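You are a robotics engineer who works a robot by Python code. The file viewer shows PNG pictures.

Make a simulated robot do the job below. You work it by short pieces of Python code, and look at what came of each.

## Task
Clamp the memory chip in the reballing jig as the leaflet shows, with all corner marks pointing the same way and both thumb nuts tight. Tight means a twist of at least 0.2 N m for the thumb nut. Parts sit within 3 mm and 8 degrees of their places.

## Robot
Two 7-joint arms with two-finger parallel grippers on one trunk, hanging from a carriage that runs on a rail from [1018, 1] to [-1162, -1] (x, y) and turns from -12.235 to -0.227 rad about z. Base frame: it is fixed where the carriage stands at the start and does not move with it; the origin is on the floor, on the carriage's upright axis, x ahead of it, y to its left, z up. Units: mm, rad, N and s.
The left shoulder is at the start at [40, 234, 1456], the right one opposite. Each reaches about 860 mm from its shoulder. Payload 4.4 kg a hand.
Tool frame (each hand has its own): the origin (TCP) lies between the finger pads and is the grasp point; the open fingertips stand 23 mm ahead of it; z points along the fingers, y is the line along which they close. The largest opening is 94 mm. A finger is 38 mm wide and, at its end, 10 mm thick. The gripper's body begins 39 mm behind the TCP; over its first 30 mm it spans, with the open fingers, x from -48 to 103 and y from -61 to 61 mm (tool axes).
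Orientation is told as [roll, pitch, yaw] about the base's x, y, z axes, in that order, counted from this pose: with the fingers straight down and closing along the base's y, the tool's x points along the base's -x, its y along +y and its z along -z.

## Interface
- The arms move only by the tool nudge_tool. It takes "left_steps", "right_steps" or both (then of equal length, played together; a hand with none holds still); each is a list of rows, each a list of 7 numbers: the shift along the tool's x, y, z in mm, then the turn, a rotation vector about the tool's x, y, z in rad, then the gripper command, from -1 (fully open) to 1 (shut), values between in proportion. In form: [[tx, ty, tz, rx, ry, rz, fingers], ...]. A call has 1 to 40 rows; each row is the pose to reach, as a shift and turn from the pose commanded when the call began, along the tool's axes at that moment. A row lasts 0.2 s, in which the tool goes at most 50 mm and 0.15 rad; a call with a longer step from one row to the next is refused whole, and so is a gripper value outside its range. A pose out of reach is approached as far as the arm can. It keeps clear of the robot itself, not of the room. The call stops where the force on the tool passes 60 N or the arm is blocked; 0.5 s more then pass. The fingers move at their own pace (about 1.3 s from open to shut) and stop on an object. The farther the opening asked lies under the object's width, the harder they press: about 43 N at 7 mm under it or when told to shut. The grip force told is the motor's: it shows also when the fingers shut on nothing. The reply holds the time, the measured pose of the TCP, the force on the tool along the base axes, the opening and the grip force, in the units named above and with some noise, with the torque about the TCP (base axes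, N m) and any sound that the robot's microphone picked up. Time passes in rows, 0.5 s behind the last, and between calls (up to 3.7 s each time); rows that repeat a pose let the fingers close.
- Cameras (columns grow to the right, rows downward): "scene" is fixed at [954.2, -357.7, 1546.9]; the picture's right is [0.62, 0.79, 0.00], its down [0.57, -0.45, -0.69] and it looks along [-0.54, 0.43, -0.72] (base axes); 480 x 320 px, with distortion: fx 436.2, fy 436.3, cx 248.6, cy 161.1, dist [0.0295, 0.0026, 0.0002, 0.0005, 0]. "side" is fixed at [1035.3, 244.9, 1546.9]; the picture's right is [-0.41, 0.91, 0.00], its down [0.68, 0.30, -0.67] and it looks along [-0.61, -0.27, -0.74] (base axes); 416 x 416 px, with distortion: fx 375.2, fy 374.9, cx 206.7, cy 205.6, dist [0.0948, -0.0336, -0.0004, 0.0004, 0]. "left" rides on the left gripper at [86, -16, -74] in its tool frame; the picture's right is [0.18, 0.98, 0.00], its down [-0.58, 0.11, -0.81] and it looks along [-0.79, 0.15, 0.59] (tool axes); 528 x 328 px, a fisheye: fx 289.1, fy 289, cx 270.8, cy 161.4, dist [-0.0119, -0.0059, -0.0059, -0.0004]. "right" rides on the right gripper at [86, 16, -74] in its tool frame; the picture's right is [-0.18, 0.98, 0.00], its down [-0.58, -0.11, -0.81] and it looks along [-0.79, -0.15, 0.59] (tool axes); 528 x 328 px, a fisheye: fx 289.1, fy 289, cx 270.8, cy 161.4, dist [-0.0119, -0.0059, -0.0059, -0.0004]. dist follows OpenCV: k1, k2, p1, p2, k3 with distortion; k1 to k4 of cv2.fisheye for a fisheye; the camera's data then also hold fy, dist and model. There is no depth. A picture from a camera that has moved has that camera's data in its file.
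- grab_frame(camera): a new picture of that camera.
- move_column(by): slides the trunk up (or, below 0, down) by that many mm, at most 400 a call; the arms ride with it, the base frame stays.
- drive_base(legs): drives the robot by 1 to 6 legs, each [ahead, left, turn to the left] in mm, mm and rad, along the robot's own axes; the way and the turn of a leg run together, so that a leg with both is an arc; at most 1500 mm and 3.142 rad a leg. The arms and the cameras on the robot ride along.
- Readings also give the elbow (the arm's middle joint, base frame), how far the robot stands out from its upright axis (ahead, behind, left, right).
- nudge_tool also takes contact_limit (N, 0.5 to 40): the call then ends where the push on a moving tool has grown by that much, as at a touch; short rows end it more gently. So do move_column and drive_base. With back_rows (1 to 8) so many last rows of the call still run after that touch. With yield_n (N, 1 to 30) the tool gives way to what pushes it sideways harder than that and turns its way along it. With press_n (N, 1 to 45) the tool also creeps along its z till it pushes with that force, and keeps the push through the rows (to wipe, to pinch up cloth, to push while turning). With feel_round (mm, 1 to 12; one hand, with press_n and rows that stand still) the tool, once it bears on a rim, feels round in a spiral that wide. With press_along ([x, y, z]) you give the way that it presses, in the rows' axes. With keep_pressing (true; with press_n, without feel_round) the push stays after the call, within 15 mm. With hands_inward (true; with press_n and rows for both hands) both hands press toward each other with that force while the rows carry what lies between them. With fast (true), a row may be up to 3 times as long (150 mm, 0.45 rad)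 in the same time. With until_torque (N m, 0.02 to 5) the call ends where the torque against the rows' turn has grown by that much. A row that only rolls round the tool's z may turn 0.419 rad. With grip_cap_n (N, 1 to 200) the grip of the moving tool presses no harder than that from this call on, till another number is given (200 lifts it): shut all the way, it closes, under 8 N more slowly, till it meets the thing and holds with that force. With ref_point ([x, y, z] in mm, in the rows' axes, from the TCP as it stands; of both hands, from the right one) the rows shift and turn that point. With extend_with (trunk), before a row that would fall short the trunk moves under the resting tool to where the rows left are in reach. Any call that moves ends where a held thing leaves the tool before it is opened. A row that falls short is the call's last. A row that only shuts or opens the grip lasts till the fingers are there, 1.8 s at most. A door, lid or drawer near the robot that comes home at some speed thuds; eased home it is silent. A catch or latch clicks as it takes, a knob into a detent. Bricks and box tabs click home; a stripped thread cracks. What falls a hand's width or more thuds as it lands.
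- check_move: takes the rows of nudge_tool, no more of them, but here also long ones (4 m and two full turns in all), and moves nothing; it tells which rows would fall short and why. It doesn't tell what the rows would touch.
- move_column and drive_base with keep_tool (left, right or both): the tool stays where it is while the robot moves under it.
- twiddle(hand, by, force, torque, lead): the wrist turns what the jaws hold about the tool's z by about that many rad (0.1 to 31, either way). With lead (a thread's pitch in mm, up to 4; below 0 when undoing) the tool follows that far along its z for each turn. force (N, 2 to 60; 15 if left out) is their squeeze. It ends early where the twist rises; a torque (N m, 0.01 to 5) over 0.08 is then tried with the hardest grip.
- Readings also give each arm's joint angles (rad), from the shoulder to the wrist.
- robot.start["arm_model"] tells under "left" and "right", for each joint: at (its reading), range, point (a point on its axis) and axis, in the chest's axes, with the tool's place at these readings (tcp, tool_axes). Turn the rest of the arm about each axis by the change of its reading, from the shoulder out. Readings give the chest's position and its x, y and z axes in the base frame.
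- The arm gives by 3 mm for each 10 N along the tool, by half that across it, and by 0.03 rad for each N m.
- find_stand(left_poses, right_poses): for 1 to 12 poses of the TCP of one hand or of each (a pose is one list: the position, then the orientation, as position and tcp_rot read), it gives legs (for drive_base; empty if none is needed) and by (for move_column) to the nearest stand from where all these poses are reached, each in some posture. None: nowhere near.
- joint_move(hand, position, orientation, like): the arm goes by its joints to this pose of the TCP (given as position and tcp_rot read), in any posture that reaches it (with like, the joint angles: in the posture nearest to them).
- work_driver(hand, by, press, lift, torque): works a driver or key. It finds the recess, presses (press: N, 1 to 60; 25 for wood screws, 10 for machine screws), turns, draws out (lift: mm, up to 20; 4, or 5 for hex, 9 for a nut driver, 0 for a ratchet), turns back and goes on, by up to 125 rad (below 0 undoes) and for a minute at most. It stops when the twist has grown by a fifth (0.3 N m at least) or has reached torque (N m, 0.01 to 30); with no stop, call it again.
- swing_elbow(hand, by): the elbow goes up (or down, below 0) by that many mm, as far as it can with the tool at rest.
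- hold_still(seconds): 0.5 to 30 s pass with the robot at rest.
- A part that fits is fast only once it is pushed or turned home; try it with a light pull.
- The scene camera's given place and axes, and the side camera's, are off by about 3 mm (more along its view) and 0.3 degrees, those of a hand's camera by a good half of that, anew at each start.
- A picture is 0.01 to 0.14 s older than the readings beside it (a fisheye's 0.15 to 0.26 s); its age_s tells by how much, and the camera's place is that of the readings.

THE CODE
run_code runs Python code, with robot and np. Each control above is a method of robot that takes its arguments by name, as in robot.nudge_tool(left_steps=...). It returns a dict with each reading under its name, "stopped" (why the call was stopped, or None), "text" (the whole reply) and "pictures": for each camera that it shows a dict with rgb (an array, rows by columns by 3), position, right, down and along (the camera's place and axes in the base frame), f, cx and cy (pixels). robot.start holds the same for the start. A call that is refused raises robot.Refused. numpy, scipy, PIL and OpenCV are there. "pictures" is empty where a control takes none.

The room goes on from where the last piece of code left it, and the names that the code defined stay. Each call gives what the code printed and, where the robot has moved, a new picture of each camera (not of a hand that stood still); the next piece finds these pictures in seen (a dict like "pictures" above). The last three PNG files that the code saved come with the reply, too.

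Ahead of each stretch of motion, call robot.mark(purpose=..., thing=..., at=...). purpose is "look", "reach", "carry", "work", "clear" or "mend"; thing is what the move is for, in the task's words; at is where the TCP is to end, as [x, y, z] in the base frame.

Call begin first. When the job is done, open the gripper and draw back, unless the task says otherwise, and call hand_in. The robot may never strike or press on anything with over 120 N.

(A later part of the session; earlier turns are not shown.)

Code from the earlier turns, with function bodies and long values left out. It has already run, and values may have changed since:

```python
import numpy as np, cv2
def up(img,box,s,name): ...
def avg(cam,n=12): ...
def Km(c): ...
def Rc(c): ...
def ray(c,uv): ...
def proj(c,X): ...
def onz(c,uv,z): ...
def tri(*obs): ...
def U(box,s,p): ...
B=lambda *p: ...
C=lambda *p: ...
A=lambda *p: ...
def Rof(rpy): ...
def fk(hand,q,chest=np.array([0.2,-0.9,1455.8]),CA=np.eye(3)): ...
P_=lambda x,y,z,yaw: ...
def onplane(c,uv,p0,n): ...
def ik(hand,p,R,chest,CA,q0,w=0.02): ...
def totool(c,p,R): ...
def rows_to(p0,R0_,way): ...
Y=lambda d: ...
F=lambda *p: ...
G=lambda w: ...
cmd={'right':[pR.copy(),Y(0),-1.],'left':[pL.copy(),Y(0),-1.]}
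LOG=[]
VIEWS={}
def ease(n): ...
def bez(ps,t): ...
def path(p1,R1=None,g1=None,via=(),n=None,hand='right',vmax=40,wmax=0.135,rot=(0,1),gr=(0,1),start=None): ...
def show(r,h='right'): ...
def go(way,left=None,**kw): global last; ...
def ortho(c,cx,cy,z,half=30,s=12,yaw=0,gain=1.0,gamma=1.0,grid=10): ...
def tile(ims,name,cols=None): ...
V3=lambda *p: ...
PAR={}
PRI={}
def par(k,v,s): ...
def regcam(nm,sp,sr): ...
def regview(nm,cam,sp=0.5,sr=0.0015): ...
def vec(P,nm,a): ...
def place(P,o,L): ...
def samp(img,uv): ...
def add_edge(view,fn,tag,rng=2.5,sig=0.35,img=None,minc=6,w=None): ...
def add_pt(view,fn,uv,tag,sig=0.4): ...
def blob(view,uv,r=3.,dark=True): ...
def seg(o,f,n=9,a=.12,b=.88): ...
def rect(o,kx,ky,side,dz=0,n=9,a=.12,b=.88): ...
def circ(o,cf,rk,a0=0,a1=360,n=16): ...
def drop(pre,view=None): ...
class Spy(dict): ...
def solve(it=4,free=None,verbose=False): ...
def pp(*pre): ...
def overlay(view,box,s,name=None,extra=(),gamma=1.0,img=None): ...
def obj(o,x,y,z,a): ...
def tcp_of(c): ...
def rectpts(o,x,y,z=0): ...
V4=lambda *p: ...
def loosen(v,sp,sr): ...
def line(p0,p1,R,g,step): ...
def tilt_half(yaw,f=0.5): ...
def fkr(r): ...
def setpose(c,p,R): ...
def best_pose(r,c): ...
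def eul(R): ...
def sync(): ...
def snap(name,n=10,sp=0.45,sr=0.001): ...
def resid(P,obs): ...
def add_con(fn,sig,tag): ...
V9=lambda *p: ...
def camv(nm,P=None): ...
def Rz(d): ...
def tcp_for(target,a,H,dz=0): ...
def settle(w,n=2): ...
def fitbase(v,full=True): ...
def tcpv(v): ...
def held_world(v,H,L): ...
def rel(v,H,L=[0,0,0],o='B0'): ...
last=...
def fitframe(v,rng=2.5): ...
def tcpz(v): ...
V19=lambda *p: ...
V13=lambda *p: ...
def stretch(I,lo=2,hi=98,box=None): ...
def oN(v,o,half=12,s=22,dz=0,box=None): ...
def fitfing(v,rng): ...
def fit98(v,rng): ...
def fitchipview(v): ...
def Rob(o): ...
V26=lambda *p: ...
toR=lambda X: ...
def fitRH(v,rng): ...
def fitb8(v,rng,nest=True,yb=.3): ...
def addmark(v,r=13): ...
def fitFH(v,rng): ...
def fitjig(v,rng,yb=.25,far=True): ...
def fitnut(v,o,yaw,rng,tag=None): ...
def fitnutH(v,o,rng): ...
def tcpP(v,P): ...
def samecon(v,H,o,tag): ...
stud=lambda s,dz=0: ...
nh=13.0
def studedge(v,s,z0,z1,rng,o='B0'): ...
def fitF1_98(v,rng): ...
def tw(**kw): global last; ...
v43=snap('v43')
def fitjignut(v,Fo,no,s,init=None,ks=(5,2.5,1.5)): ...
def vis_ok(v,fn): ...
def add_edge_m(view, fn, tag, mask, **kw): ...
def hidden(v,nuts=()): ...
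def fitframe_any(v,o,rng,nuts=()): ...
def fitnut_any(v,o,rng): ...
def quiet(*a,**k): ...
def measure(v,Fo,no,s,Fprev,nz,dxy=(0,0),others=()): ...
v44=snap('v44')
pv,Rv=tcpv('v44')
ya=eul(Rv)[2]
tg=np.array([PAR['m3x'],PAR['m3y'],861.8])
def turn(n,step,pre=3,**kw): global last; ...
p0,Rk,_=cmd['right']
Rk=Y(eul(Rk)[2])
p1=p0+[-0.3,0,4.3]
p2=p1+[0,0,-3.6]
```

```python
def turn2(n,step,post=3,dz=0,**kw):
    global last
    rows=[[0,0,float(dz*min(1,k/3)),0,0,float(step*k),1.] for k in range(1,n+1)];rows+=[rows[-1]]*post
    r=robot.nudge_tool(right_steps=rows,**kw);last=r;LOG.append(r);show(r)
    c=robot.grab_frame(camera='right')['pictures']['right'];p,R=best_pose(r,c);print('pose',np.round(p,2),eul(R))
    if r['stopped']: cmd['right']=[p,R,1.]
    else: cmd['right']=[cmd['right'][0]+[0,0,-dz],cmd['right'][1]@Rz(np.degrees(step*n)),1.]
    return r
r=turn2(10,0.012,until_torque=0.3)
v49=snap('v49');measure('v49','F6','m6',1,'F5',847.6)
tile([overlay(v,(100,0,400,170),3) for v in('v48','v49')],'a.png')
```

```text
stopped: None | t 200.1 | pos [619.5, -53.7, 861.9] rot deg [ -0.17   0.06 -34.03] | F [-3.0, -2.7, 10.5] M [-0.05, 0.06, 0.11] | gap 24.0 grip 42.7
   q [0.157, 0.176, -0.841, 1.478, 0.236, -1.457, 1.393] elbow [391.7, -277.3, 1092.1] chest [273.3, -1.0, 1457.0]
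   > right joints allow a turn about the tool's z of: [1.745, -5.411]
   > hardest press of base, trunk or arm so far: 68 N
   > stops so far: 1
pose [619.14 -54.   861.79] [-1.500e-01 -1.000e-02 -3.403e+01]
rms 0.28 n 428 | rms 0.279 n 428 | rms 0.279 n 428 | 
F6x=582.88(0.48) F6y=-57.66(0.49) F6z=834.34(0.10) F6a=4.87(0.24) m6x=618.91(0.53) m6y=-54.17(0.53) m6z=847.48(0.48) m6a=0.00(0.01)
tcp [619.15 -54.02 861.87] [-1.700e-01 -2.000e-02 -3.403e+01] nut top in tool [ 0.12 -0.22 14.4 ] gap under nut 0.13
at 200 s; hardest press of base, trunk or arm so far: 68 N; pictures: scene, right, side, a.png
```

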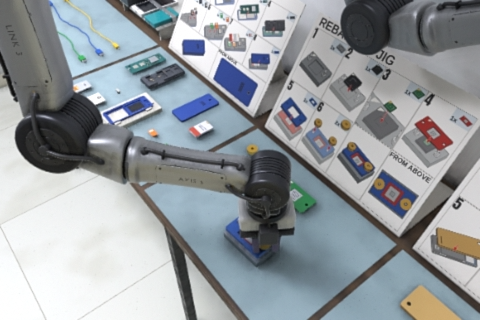

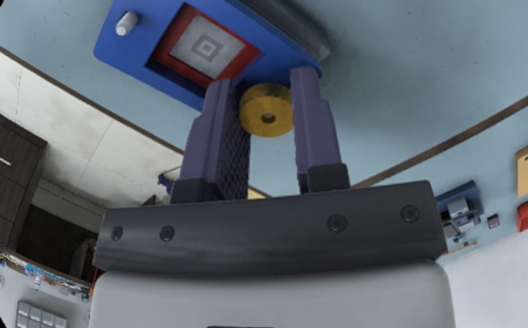

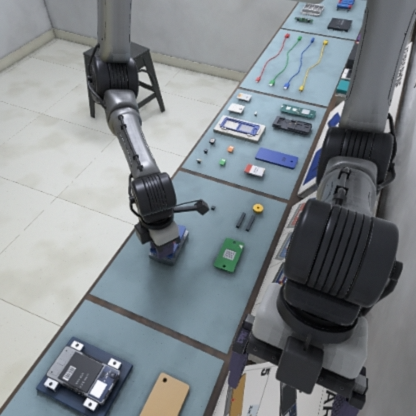

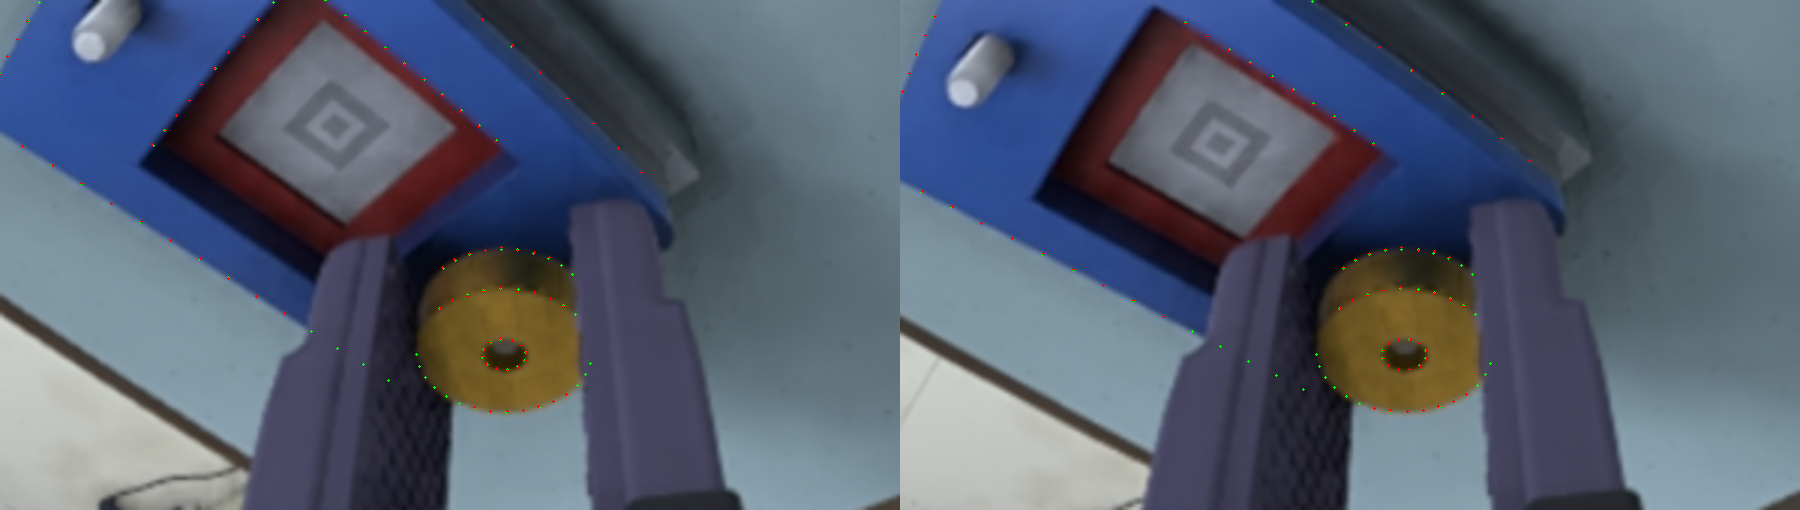

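```python
r=turn2(16,0.022,dz=0.8,until_torque=0.2)
v50=snap('v50');measure('v50','F7','m7',1,'F6',847.5)
tile([overlay(v,(100,0,400,170),3) for v in('v49','v50')],'a.png')
```

```text
stopped: stopped in row 10 (right hand): the torque grew by the amount asked; the commanded pose is now the measured one | t 204.9 | pos [619.6, -53.8, 861.9] rot deg [  0.     0.06 -44.86] | F [0.3, 0.1, 1.1] M [-0.14, 0.22, -0.02] | gap 24.0 grip 43.2
   q [0.122, 0.147, -0.78, 1.482, 0.192, -1.468, 1.531] elbow [380.5, -267.8, 1085.7] chest [273.4, -0.8, 1456.8]
   > right joints allow a turn about the tool's z of: [1.571, -5.585]
   > hardest press of base, trunk or arm so far: 68 N
   > stops so far: 1
   > stopped in row 10 (right hand): the torque grew by the amount asked; the commanded pose is now the measured one
pose [618.86 -54.47 861.77] [ 2.000e-02  1.000e-02 -4.484e+01]
rms 0.281 n 438 | rms 0.281 n 438 | rms 0.28 n 438 | 
F7x=582.61(0.49) F7y=-57.89(0.50) F7z=834.34(0.10) F7a=4.77(0.24) m7x=618.60(0.51) m7y=-54.46(0.55) m7z=847.43(0.47) m7a=-0.00(0.01)
tcp [618.86 -54.49 861.78] [ 1.000e-02 -0.000e+00 -4.484e+01] nut top in tool [ 0.21 -0.16 14.35] gap under nut 0.09
at 205 s; hardest press of base, trunk or arm so far: 68 N; pictures: scene, right, side, a.png
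```

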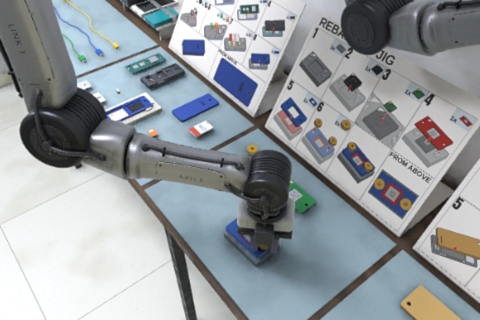

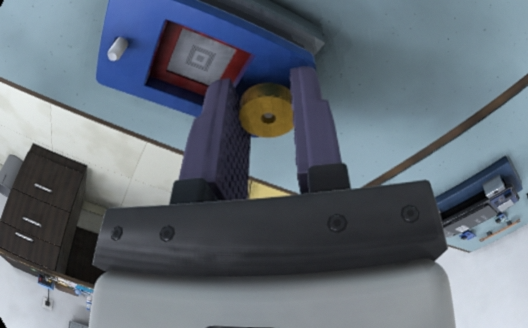

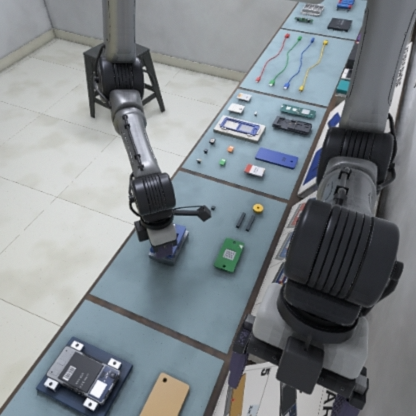

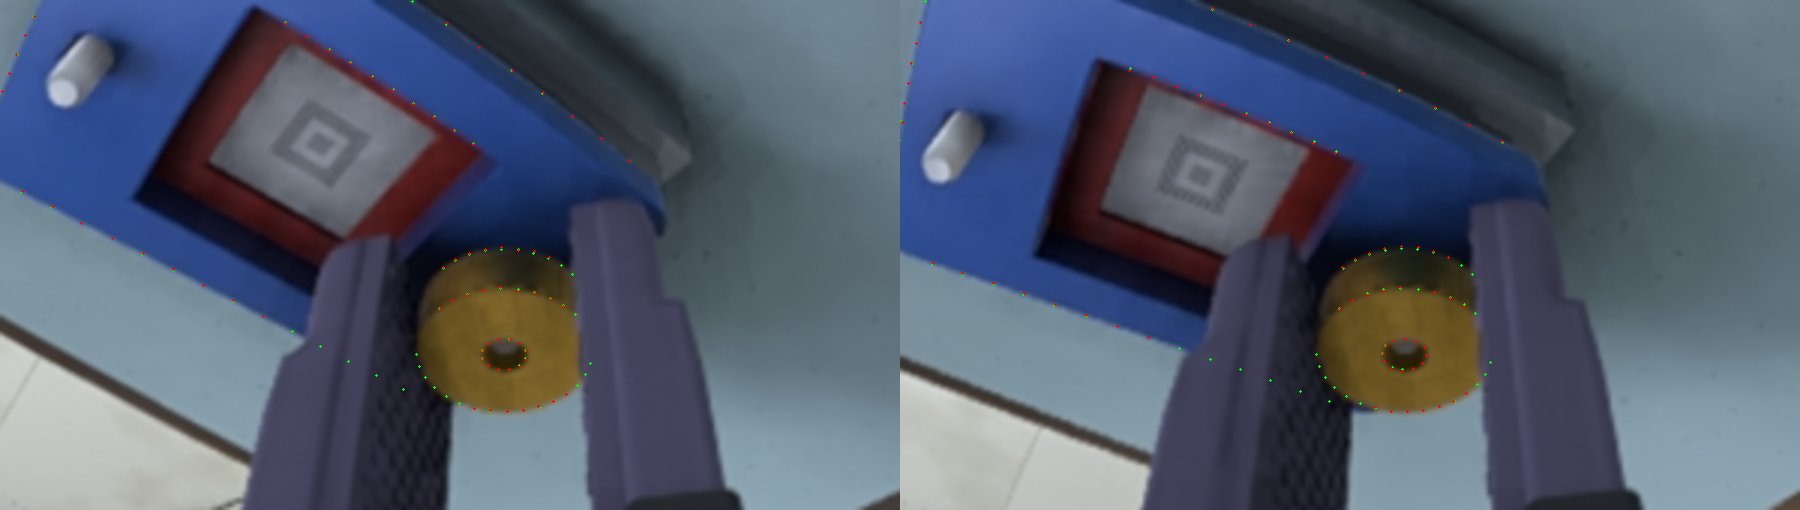

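```python
def check_turn(ang=0.035,dz=4.2,n=3,lim=0.42):
    global last
    rows=[[0,0,dz/2,0,0,0,1.],[0,0,dz,0,0,0,1.]]+[[0,0,dz,0,0,float(ang*k/n),1.] for k in range(1,n+1)];rows+=[rows[-1]]*3
    r=robot.nudge_tool(right_steps=rows,until_torque=lim);last=r;LOG.append(r);show(r)
    c=robot.grab_frame(camera='right')['pictures']['right'];p,R=best_pose(r,c);print('pose',np.round(p,2),eul(R))
    if r['stopped']: cmd['right']=[p,R,1.]
    else: cmd['right']=[cmd['right'][0]+[0,0,-dz],cmd['right'][1]@Rz(np.degrees(ang)),1.]
    return r
r=check_turn()
v51=snap('v51');measure('v51','F8','m8',1,'F7',847.5)
```

```text
stopped: None | t 206.9 | pos [619.7, -53.7, 861.9] rot deg [ -0.11   0.06 -46.12] | F [-4.2, -3.3, 11.2] M [-0.1, 0.13, 0.16] | gap 24.0 grip 43.1
   q [0.12, 0.14, -0.771, 1.477, 0.187, -1.47, 1.546] elbow [381.0, -261.4, 1087.3] chest [273.2, -1.2, 1457.0]
   > right joints allow a turn about the tool's z of: [1.571, -5.585]
   > hardest press of base, trunk or arm so far: 68 N
   > stops so far: 1
pose [619.16 -54.25 862.1 ] [-1.400e-01  4.000e-02 -4.617e+01]
rms 0.279 n 448 | rms 0.281 n 448 | rms 0.28 n 448 | 
F8x=582.76(0.49) F8y=-57.72(0.50) F8z=834.35(0.10) F8a=4.76(0.24) m8x=618.78(0.51) m8y=-54.31(0.55) m8z=847.57(0.47) m8a=0.00(0.01)
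tcp [619.16 -54.26 861.9 ] [-1.500e-01  3.000e-02 -4.617e+01] nut top in tool [ 0.21 -0.27 14.33] gap under nut 0.23
at 207 s; hardest press of base, trunk or arm so far: 68 N; pictures: scene, side
```

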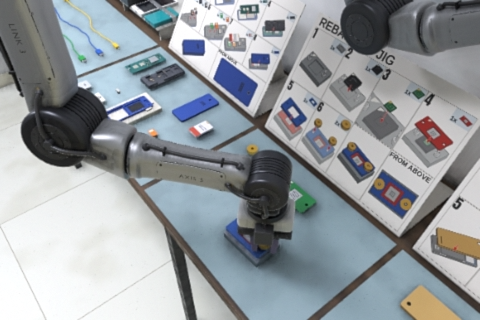

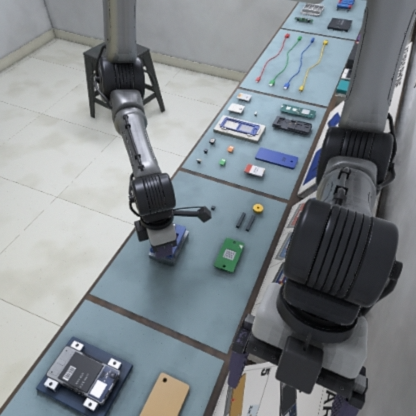

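```python
r=turn2(4,0.018,post=3,until_torque=0.3)
v52=snap('v52');measure('v52','F9','m9',1,'F8',847.5)
```

```text
stopped: None | t 209.2 | pos [619.9, -53.8, 861.7] rot deg [ -0.17   0.23 -50.36] | F [-4.1, -2.9, 11.5] M [-0.06, 0.12, 0.24] | gap 24.0 grip 43.2
   q [0.108, 0.127, -0.747, 1.477, 0.171, -1.473, 1.6] elbow [377.7, -259.7, 1087.5] chest [273.2, -1.1, 1457.0]
   > right joints allow a turn about the tool's z of: [1.396, -5.76]
   > hardest press of base, trunk or arm so far: 68 N
   > stops so far: 1
pose [619.66 -54.   861.94] [ -0.16   0.14 -50.43]
rms 0.28 n 458 | rms 0.281 n 458 | rms 0.28 n 458 | 
F9x=583.18(0.49) F9y=-57.18(0.50) F9z=834.36(0.10) F9a=4.49(0.23) m9x=619.26(0.50) m9y=-54.02(0.55) m9z=847.42(0.45) m9a=0.00(0.01)
tcp [619.67 -54.01 861.69] [ -0.16   0.13 -50.43] nut top in tool [ 0.22 -0.28 14.27] gap under nut 0.08
at 209 s; hardest press of base, trunk or arm so far: 68 N; pictures: scene, right, side
```

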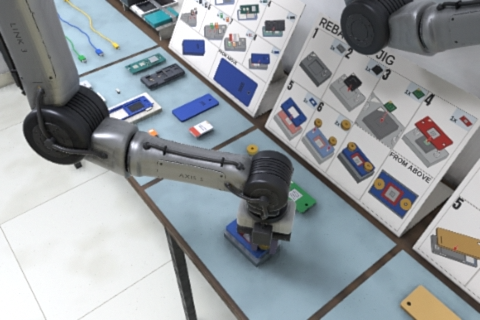

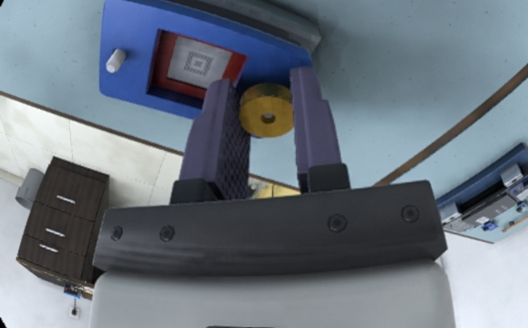

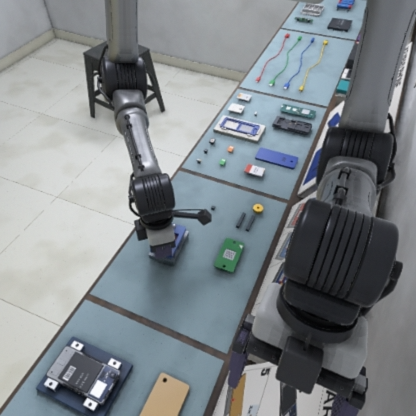

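```python
r=turn2(8,0.021,post=4,dz=0.7,until_torque=0.42)
v53=snap('v53');measure('v53','Fa','ma',1,'F9',847.5)
```

```text
stopped: None | t 212.5 | pos [619.4, -54.5, 861.3] rot deg [ -0.17   0.11 -59.87] | F [-2.0, -1.9, 11.0] M [-0.05, -0.06, 0.3] | gap 24.0 grip 42.9
   q [0.08, 0.098, -0.696, 1.477, 0.129, -1.477, 1.719] elbow [364.7, -251.2, 1084.4] chest [273.5, -1.0, 1457.0]
   > right joints allow a turn about the tool's z of: [1.396, -5.934]
   > hardest press of base, trunk or arm so far: 68 N
   > stops so far: 1
pose [619.37 -54.34 861.51] [-1.000e-01  4.000e-02 -5.983e+01]
rms 0.287 n 468 | rms 0.279 n 468 | rms 0.279 n 468 | 
Fax=582.86(0.50) Fay=-57.31(0.50) Faz=834.36(0.10) Faa=4.34(0.21) max=618.96(0.49) may=-54.23(0.57) maz=847.47(0.44) maa=-0.00(0.01)
tcp [619.37 -54.35 861.28] [-1.000e-01  3.000e-02 -5.983e+01] nut top in tool [ 0.31 -0.27 13.81] gap under nut 0.13
at 213 s; hardest press of base, trunk or arm so far: 68 N; pictures: scene, right, side
```

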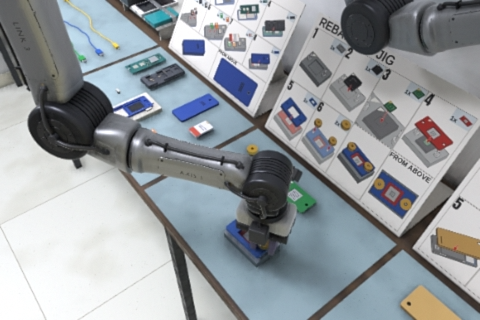

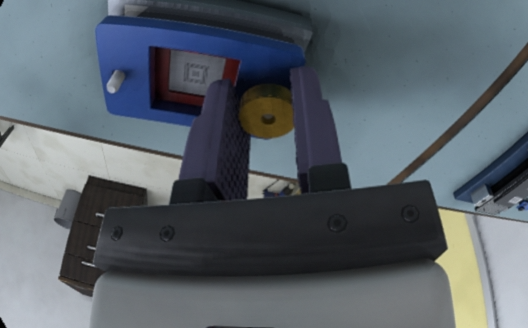

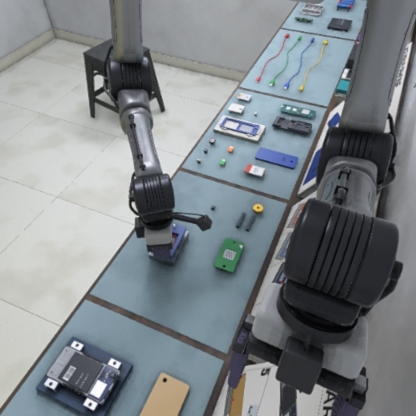

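```python
tile([ortho(camv(v),405,95,810,40,6.5) for v in('v25','v40','v42','sc','sd','v19')],'a.png',3)
for v in('v40','v42'):
    u=proj(camv(v),place(PAR,'nA',[0,0,0]));b=blob(v,u,2.2);print(v,u,b)
```

```text
v40 [476.12751061 181.92751833] [476.40360169 182.05826271]
v42 [479.63967874 192.56388903] [479.75495916 192.81096849]
at 213 s; hardest press of base, trunk or arm so far: 68 N; pictures: a.png
```

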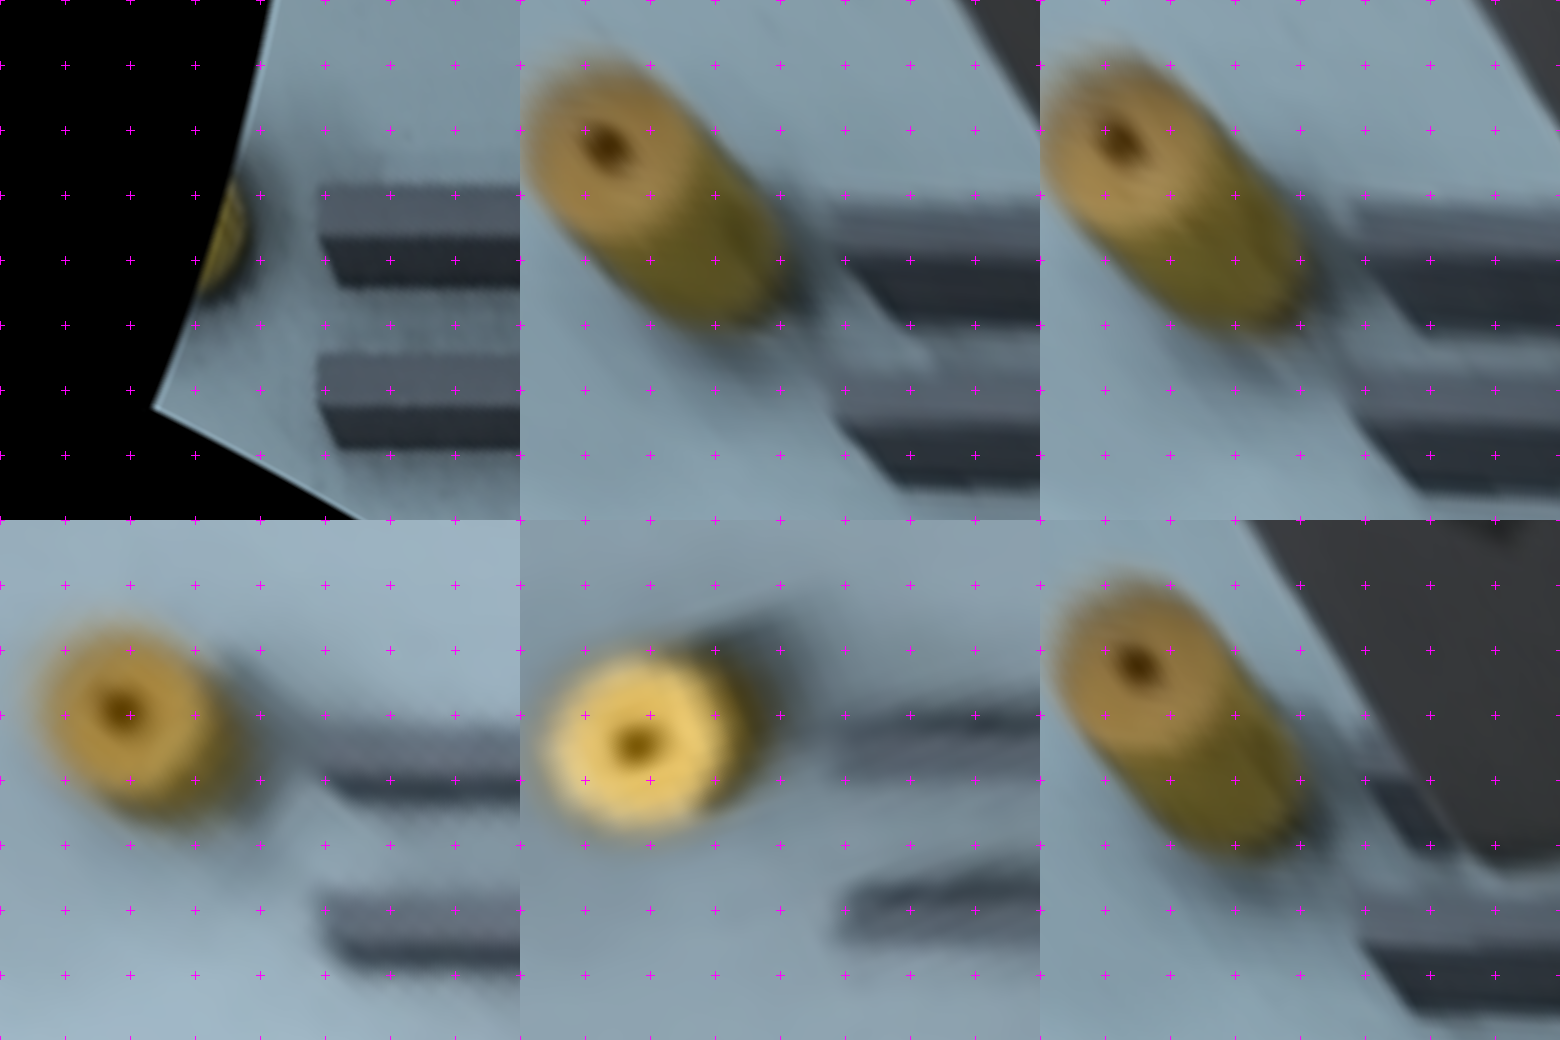

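```python
pv,Rv=tcpv('v53');p0,Rk,_=cmd['right'];print(p0-pv)
robot.mark(purpose='clear',thing='first thumb nut',at=[619,-54,880])
p1=p0+[0,0,4.0];Rk=Rk@Rz(-0.6);g=G(38)
r=go([(p1,Rk,1.),(p1,Rk,g)]+line(p1,p1+[0,0,16],Rk,g,8));sync()
v54=snap('v54',sp=1,sr=0.002)
if not r['stopped'] and r['right_finger_gap']>34:
    p0=cmd['right'][0]
    tg=np.array([PAR['nAx'],PAR['nAy'],814.9+23.35+9])
    robot.mark(purpose='reach',thing='second thumb nut',at=[float(tg[0]),float(tg[1]),829])
    w=path(tg,Y(0),g,via=[p0+[-30,22,35],tg+[25,-20,60]],vmax=42,wmax=0.149,rot=(0,0.85))
    print(len(w),robot.check_move(right_steps=rows_to(*cmd['right'][:2],w))['text'])
    r=go(settle(w,3));sync()
    v55=snap('v55')
    add_con(lambda P:P['nAz']-P['nBz'],0.1,'knA')
    for k in(4,1.5): fitnut('v55','nA',-8,k);quiet()
    pp('nA');p,R=tcpv('v55');print(p,R.T@(place(PAR,'nA',[0,0,0])-p))
    overlay('v55',(170,20,370,170),6,'a.png',gamma=0.9)
overlay('v54',(80,0,400,190),4,'b.png')
```

```text
[-0.50979674 -0.11864851 -4.40735707]
stopped: None | t 214.1 | pos [620.2, -52.6, 876.9] rot deg [ -0.11   0.11 -59.87] | F [0.2, 0.6, -0.1] M [0.0, -0.02, -0.02] | gap 38.2 grip 0.1
   q [0.073, 0.103, -0.691, 1.534, 0.127, -1.525, 1.723] elbow [363.9, -252.6, 1081.6] chest [273.4, -0.7, 1456.9]
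   > right joints allow a turn about the tool's z of: [1.222, -5.934]
   > hardest press of base, trunk or arm so far: 68 N
   > stops so far: 1
pose [619.79 -52.88 877.01] [-7.000e-02  5.000e-02 -5.984e+01]  minus cmd [0.93 1.59 0.14] [-0.09  0.03  0.16]
11 every row is in reach
stopped: None | t 216.9 | pos [388.7, 103.1, 848.2] rot deg [0.17 0.   0.11] | F [-0.6, 0.1, 0.8] M [-0.02, 0.01, -0.01] | gap 38.2 grip 0.0
   q [-0.028, 0.007, -1.319, 1.463, -0.021, -1.447, 1.316] elbow [314.0, -207.8, 1081.7] chest [273.4, -0.7, 1456.7]
   > right joints allow a turn about the tool's z of: [1.396, -5.411]
   > hardest press of base, trunk or arm so far: 68 N
   > stops so far: 1
pose [388.62 102.74 848.74] [0.17 0.03 0.09]  minus cmd [0.12 1.03 1.49] [0.17 0.03 0.09]
rms 0.291 n 473 | rms 0.27 n 473 | nAx=387.35(0.42) nAy=102.33(0.38) nAz=814.94(0.33) nAa=-5.57(5.26)
[389.03255799 102.85422855 848.95754458] [ 1.6721562  -0.62063899 34.01291205]
at 217 s; hardest press of base, trunk or arm so far: 68 N; pictures: scene, right, side, a.png, b.png
```

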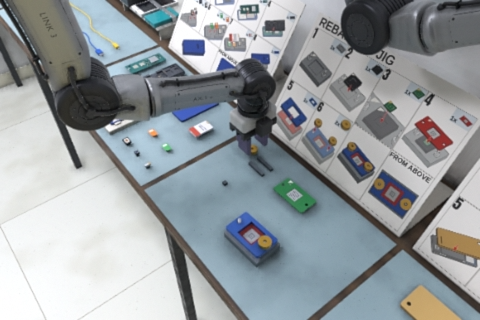

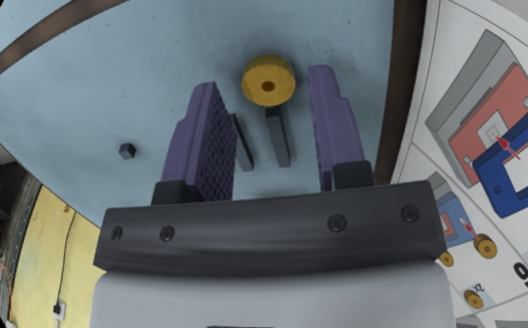

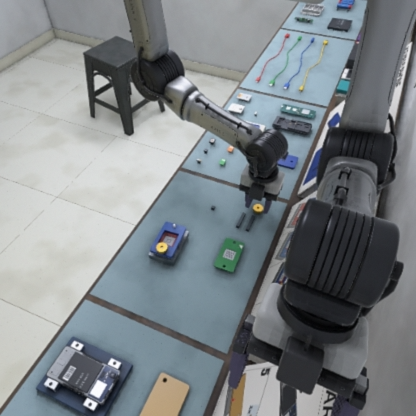

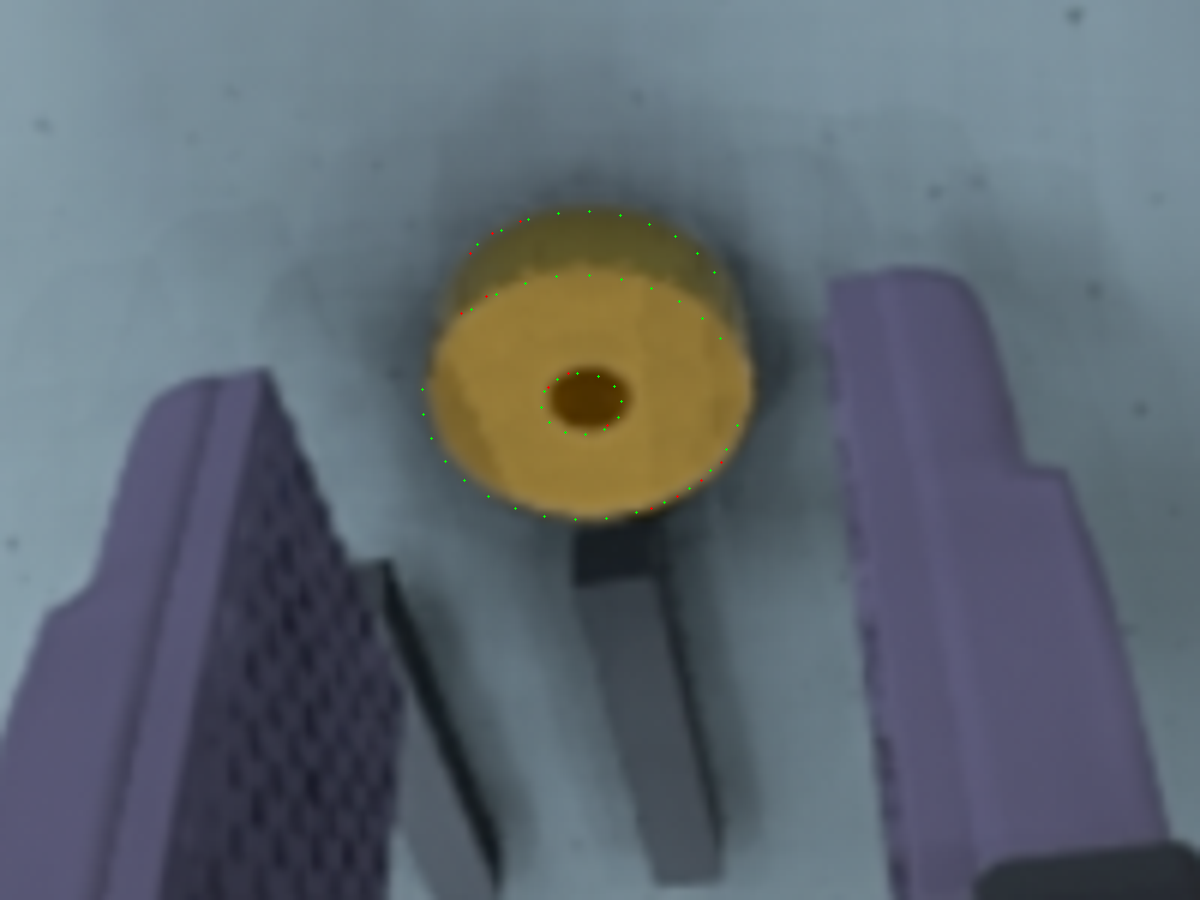

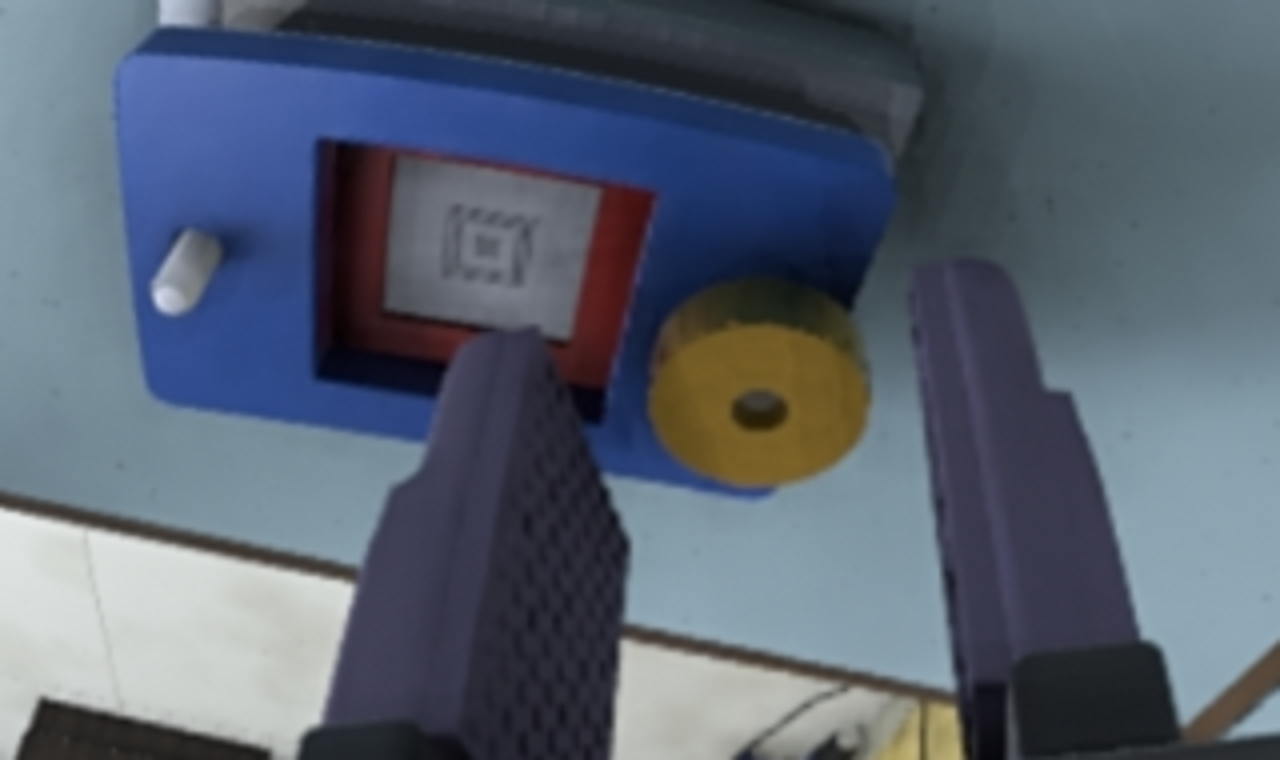

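```python
drop('nAe');add_pt('v55',lambda P:place(P,'nA',[0,0,0]),blob('v55',U((170,20),6,(590,398)),8),'nAhole',0.25);quiet()
for k in(2.5,1.5): fitnut('v55','nA',-8,k);quiet()
pp('nA');pv,R=tcpv('v55');print(pv,R.T@(place(PAR,'nA',[0,0,0])-pv))
overlay('v55',(170,20,370,170),6,'b.png',gamma=0.9)
p0,Rk,g=cmd['right']
tg=p0+(np.array([PAR['nAx'],PAR['nAy'],829.2])-pv)
Rk=Rof([np.radians(-0.1),0,0])
w=path(tg,Rk,g,vmax=7,via=[tg+[0,0,10]])
r=go(w+[(tg,Rk,G(19))]*3,grip_cap_n=20);sync()
v56=snap('v56');VIEWS['H:v56']=v56
obj('n2',0,0,-14.3,0);PRI['n2a']=(0,0.01);PRI['n2y']=(0,0.3);PRI['n2z']=(-14.3,1.5);samecon('v56','n2','nA','kn2')
add_pt('H:v56',lambda P:place(P,'n2',[0,0,0]),blob('v56',(268,118),8),'n2hole',0.3);quiet()
for k in(2.5,1.5): fitnutH('H:v56','n2',k);quiet()
pp('n2','n1')
overlay('H:v56',(190,40,350,160),7,'a.png',gamma=0.8)
```

```text
rms 0.27 n 470 | rms 0.27 n 474 | rms 0.27 n 474 | nAx=387.08(0.41) nAy=102.78(0.36) nAz=814.86(0.33) nAa=-0.52(5.92)
[389.07549401 102.62437766 849.07581912] [ 1.98797073  0.06105795 34.21551088]
stopped: None | t 219.8 | pos [386.4, 102.6, 827.3] rot deg [0.06 0.   0.11] | F [-0.8, 0.0, 0.7] M [0.0, 0.01, 0.0] | gap 24.2 grip 16.7
   q [-0.03, -0.005, -1.318, 1.384, -0.028, -1.381, 1.318] elbow [310.0, -201.9, 1079.5] chest [273.4, -0.7, 1456.7]
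   > right joints allow a turn about the tool's z of: [1.396, -5.236]
   > hardest press of base, trunk or arm so far: 68 N
   > stops so far: 1
pose [386.14 102.07 827.87] [0.1 0.  0.1]  minus cmd [-0.37  0.21  0.5 ] [0.2 0.  0.1]
rms 0.27 n 476 | rms 0.272 n 480 | rms 0.27 n 480 | n1x=0.02(0.31) n1y=-0.08(0.13) n1z=-14.82(0.39) n1a=0.00(0.01) n2x=0.83(0.32) n2y=-0.10(0.12) n2z=-13.05(0.39) n2a=0.00(0.01)
at 220 s; hardest press of base, trunk or arm so far: 68 N; pictures: scene, right, side, b.png, a.png
```

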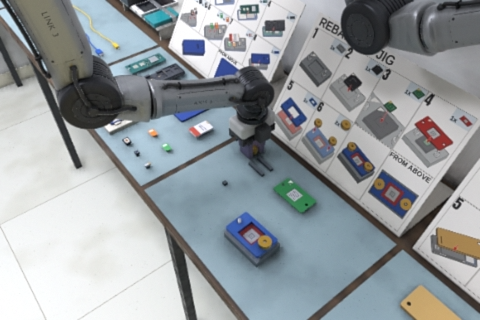

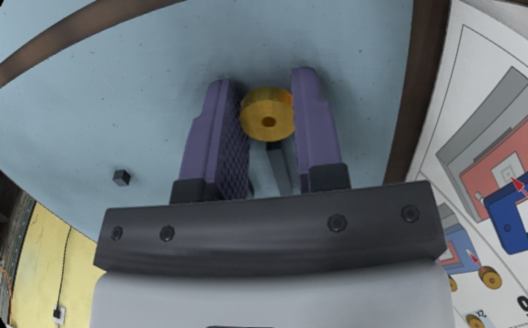

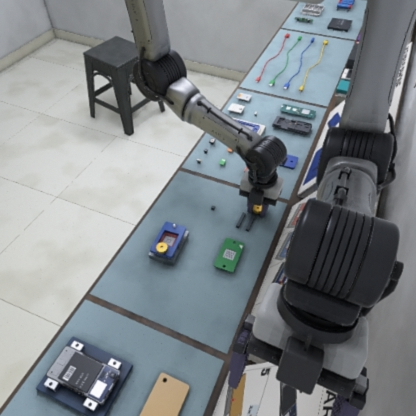

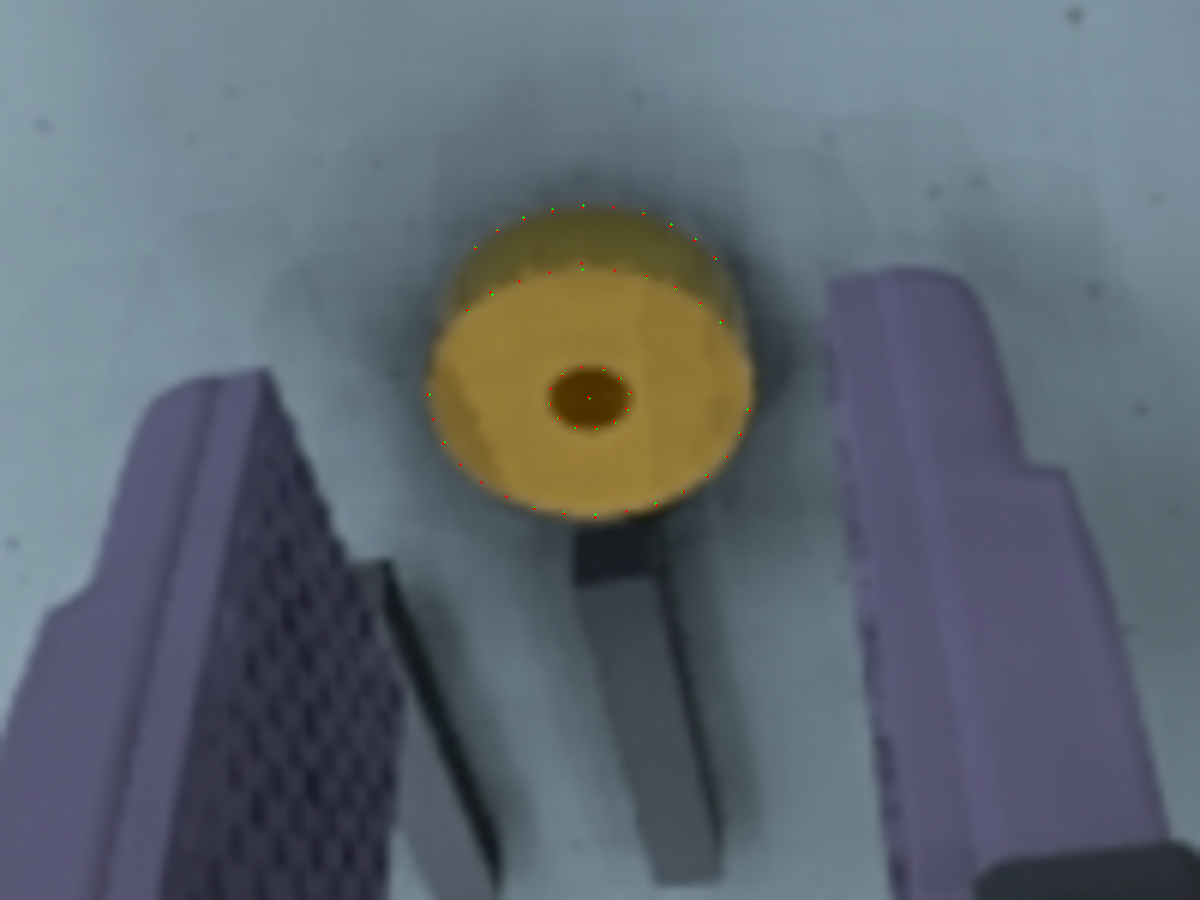

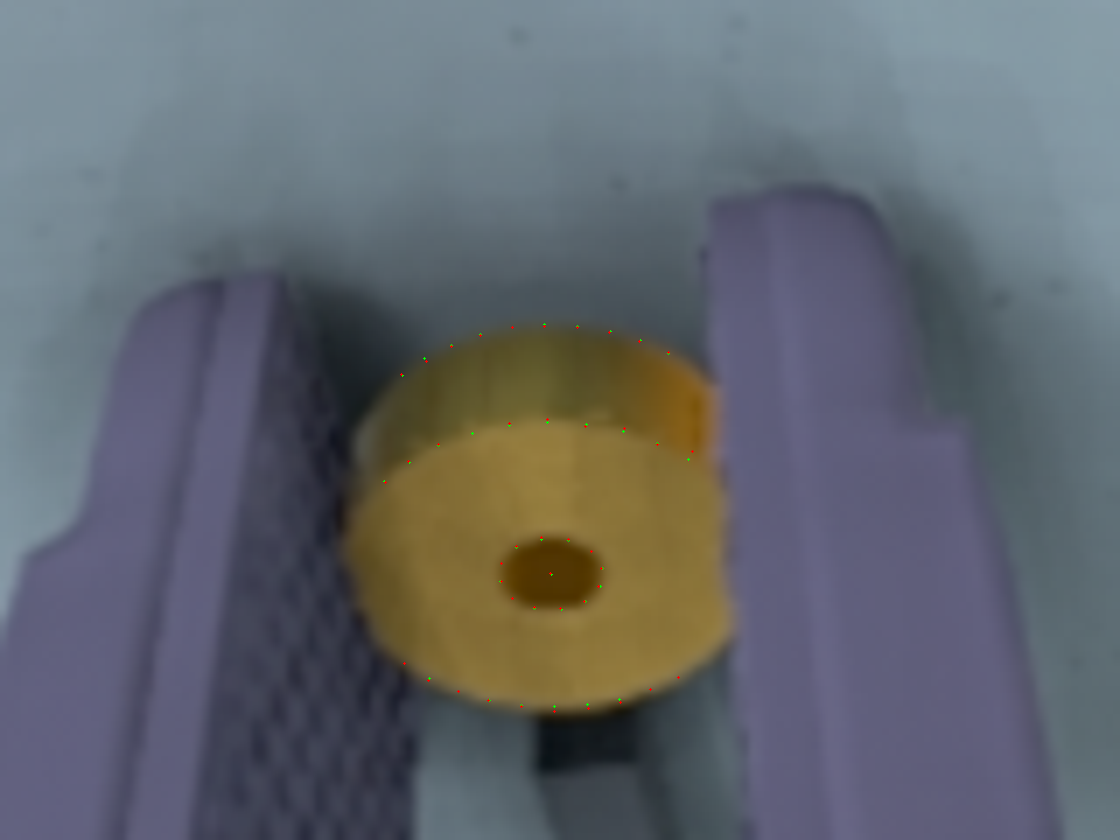

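```python
obj('B1',PAR['Fax']+.2,PAR['Fay']+.2,PAR['B0z'],4.4);add_con(lambda P:P['B1z']-P['B0z'],0.05,'kB1')
add_con(lambda P:(place(P,'B1',[P['S'],0,0])-place(P,'ma',[0,0,0]))[:2],0.15,'kB1n')
add_con(lambda P:np.array([P['Fax']-P['B1x'],P['Fay']-P['B1y'],(P['Faa']-P['B1a'])*0.6]),0.35,'kB1F')
def studedge(v,s,z0,z1,rng,o='B0'):
    c=camv(v);ctr=place(PAR,o,[s*PAR['S'],0,0]);d=Rz(-PAR[o+'a'])@(ctr-c['position']);n=np.array([-d[1],d[0],0]);n/=np.linalg.norm(n)
    for sg in(-1,1):
        add_edge(v,seg(o,lambda P,sg=sg:(np.array([s*P['S'],0,z0])+sg*n*P['Sr'],np.array([s*P['S'],0,z1])+sg*n*P['Sr']),n=5,a=0,b=1),o+'stud',rng=rng,w=[1,0.3,-0.6],minc=4)
add_pt('v54',lambda P:place(P,'B1',[-P['S'],0,P['Sh']]),U((80,0),4,(172,300)),'B1top',0.6)
for k in(4,2,1.5):
    fitframe_any('v54','Fa',k,('ma',));fitnut_any('v54','ma',k);drop('B1stud')
    for v in('v53','v54'): studedge(v,-1,18,25,min(k,2.5),'B1')
    quiet()
pp('B1','Fa','ma')
p0,Rk,g=cmd['right']
st=place(PAR,'B1',[-PAR['S'],0,PAR['Sh']]);print(st)
tg=st+[0,0,nh+4]-Rz(94)@[PAR['n2x'],PAR['n2y'],PAR['n2z']]
robot.mark(purpose='carry',thing='second thumb nut onto its stud',at=[float(tg[0]),float(tg[1]),865])
w=path(tg+[0.3,0,0],Y(94),g,via=[p0+[0,0,65],tg+[-25,25,30]],vmax=36,wmax=0.149,rot=(0.08,0.95))
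for a,b,c in w: print(np.round(a),end=' ')
print(len(w),robot.check_move(right_steps=rows_to(*cmd['right'][:2],w))['text'])
r=go(settle(w,3));sync()
v57=snap('v57')
for k in(4,2,1.5):
    fitframe_any('v57','Fa',k,('ma',));fitnut_any('v57','ma',k);drop('B1stud','v57');studedge('v57',-1,17,20,min(k,2.5),'B1');quiet()
pp('B1','Fa','ma')
d=rel('v57','n2',[0,0,-nh],'B1')-[-PAR['S'],0,PAR['Sh']];print('nut bottom vs stud top',d)
overlay('v57',(80,0,380,190),5,'a.png',gamma=0.8)
```

```text
rms 0.3 n 495 | rms 0.289 n 496 | rms 0.268 n 496 | Fax=583.08(0.46) Fay=-57.19(0.47) Faz=834.43(0.31) Faa=4.37(0.17) max=619.33(0.45) may=-54.25(0.50) maz=847.41(0.44) maa=0.00(0.01) B1x=583.41(0.46) B1y=-56.91(0.47) B1z=817.96(0.30) B1a=4.22(0.33)
[547.55657528 -59.55934203 844.76948415]
[387. 101. 834.] [389.  99. 843.] [394.  94. 852.] [401.  87. 861.] [412.  76. 869.] [425.  63. 876.] [441.  47. 882.] [458.  30. 887.] [475.  13. 889.] [492.  -5. 890.] [508. -20. 890.] [521. -33. 888.] [531. -44. 885.] [539. -52. 881.] [545. -57. 878.] [548. -60. 875.] 16 every row is in reach
stopped: None | t 223.8 | pos [548.7, -60.1, 872.8] rot deg [6.000e-02 0.000e+00 9.397e+01] | F [0.6, -0.7, -0.7] M [0.0, 0.01, 0.01] | gap 24.2 grip 16.5
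   q [0.559, 0.422, -1.635, 1.693, 0.555, -1.281, -0.18] elbow [499.1, -365.3, 1152.9] chest [273.4, -0.8, 1456.9]
   > right joints allow a turn about the tool's z of: [4.363, -3.491]
   > hardest press of base, trunk or arm so far: 68 N
   > stops so far: 1
pose [548.96 -59.7  874.33] [-5.0e-02 -1.3e-01  9.4e+01]  minus cmd [ 1.15  0.68 -0.49] [-0.05 -0.13  0.  ]
rms 0.274 n 506 | rms 0.269 n 508 | rms 0.266 n 508 | Fax=583.60(0.33) Fay=-57.24(0.32) Faz=834.41(0.31) Faa=4.35(0.14) max=619.92(0.33) may=-54.25(0.33) maz=847.44(0.32) maa=0.00(0.01) B1x=584.11(0.33) B1y=-56.82(0.35) B1z=818.00(0.30) B1a=4.08(0.24)
v57 n2 in B1 [-35.81   0.57  30.35] yaw off 89.93 tcp [548.33 -59.72 874.39] [-3.000e-02 -1.300e-01  9.401e+01]
nut bottom vs stud top [0.11983205 0.57065238 3.41415226]
at 224 s; hardest press of base, trunk or arm so far: 68 N; pictures: scene, right, side, a.png
```

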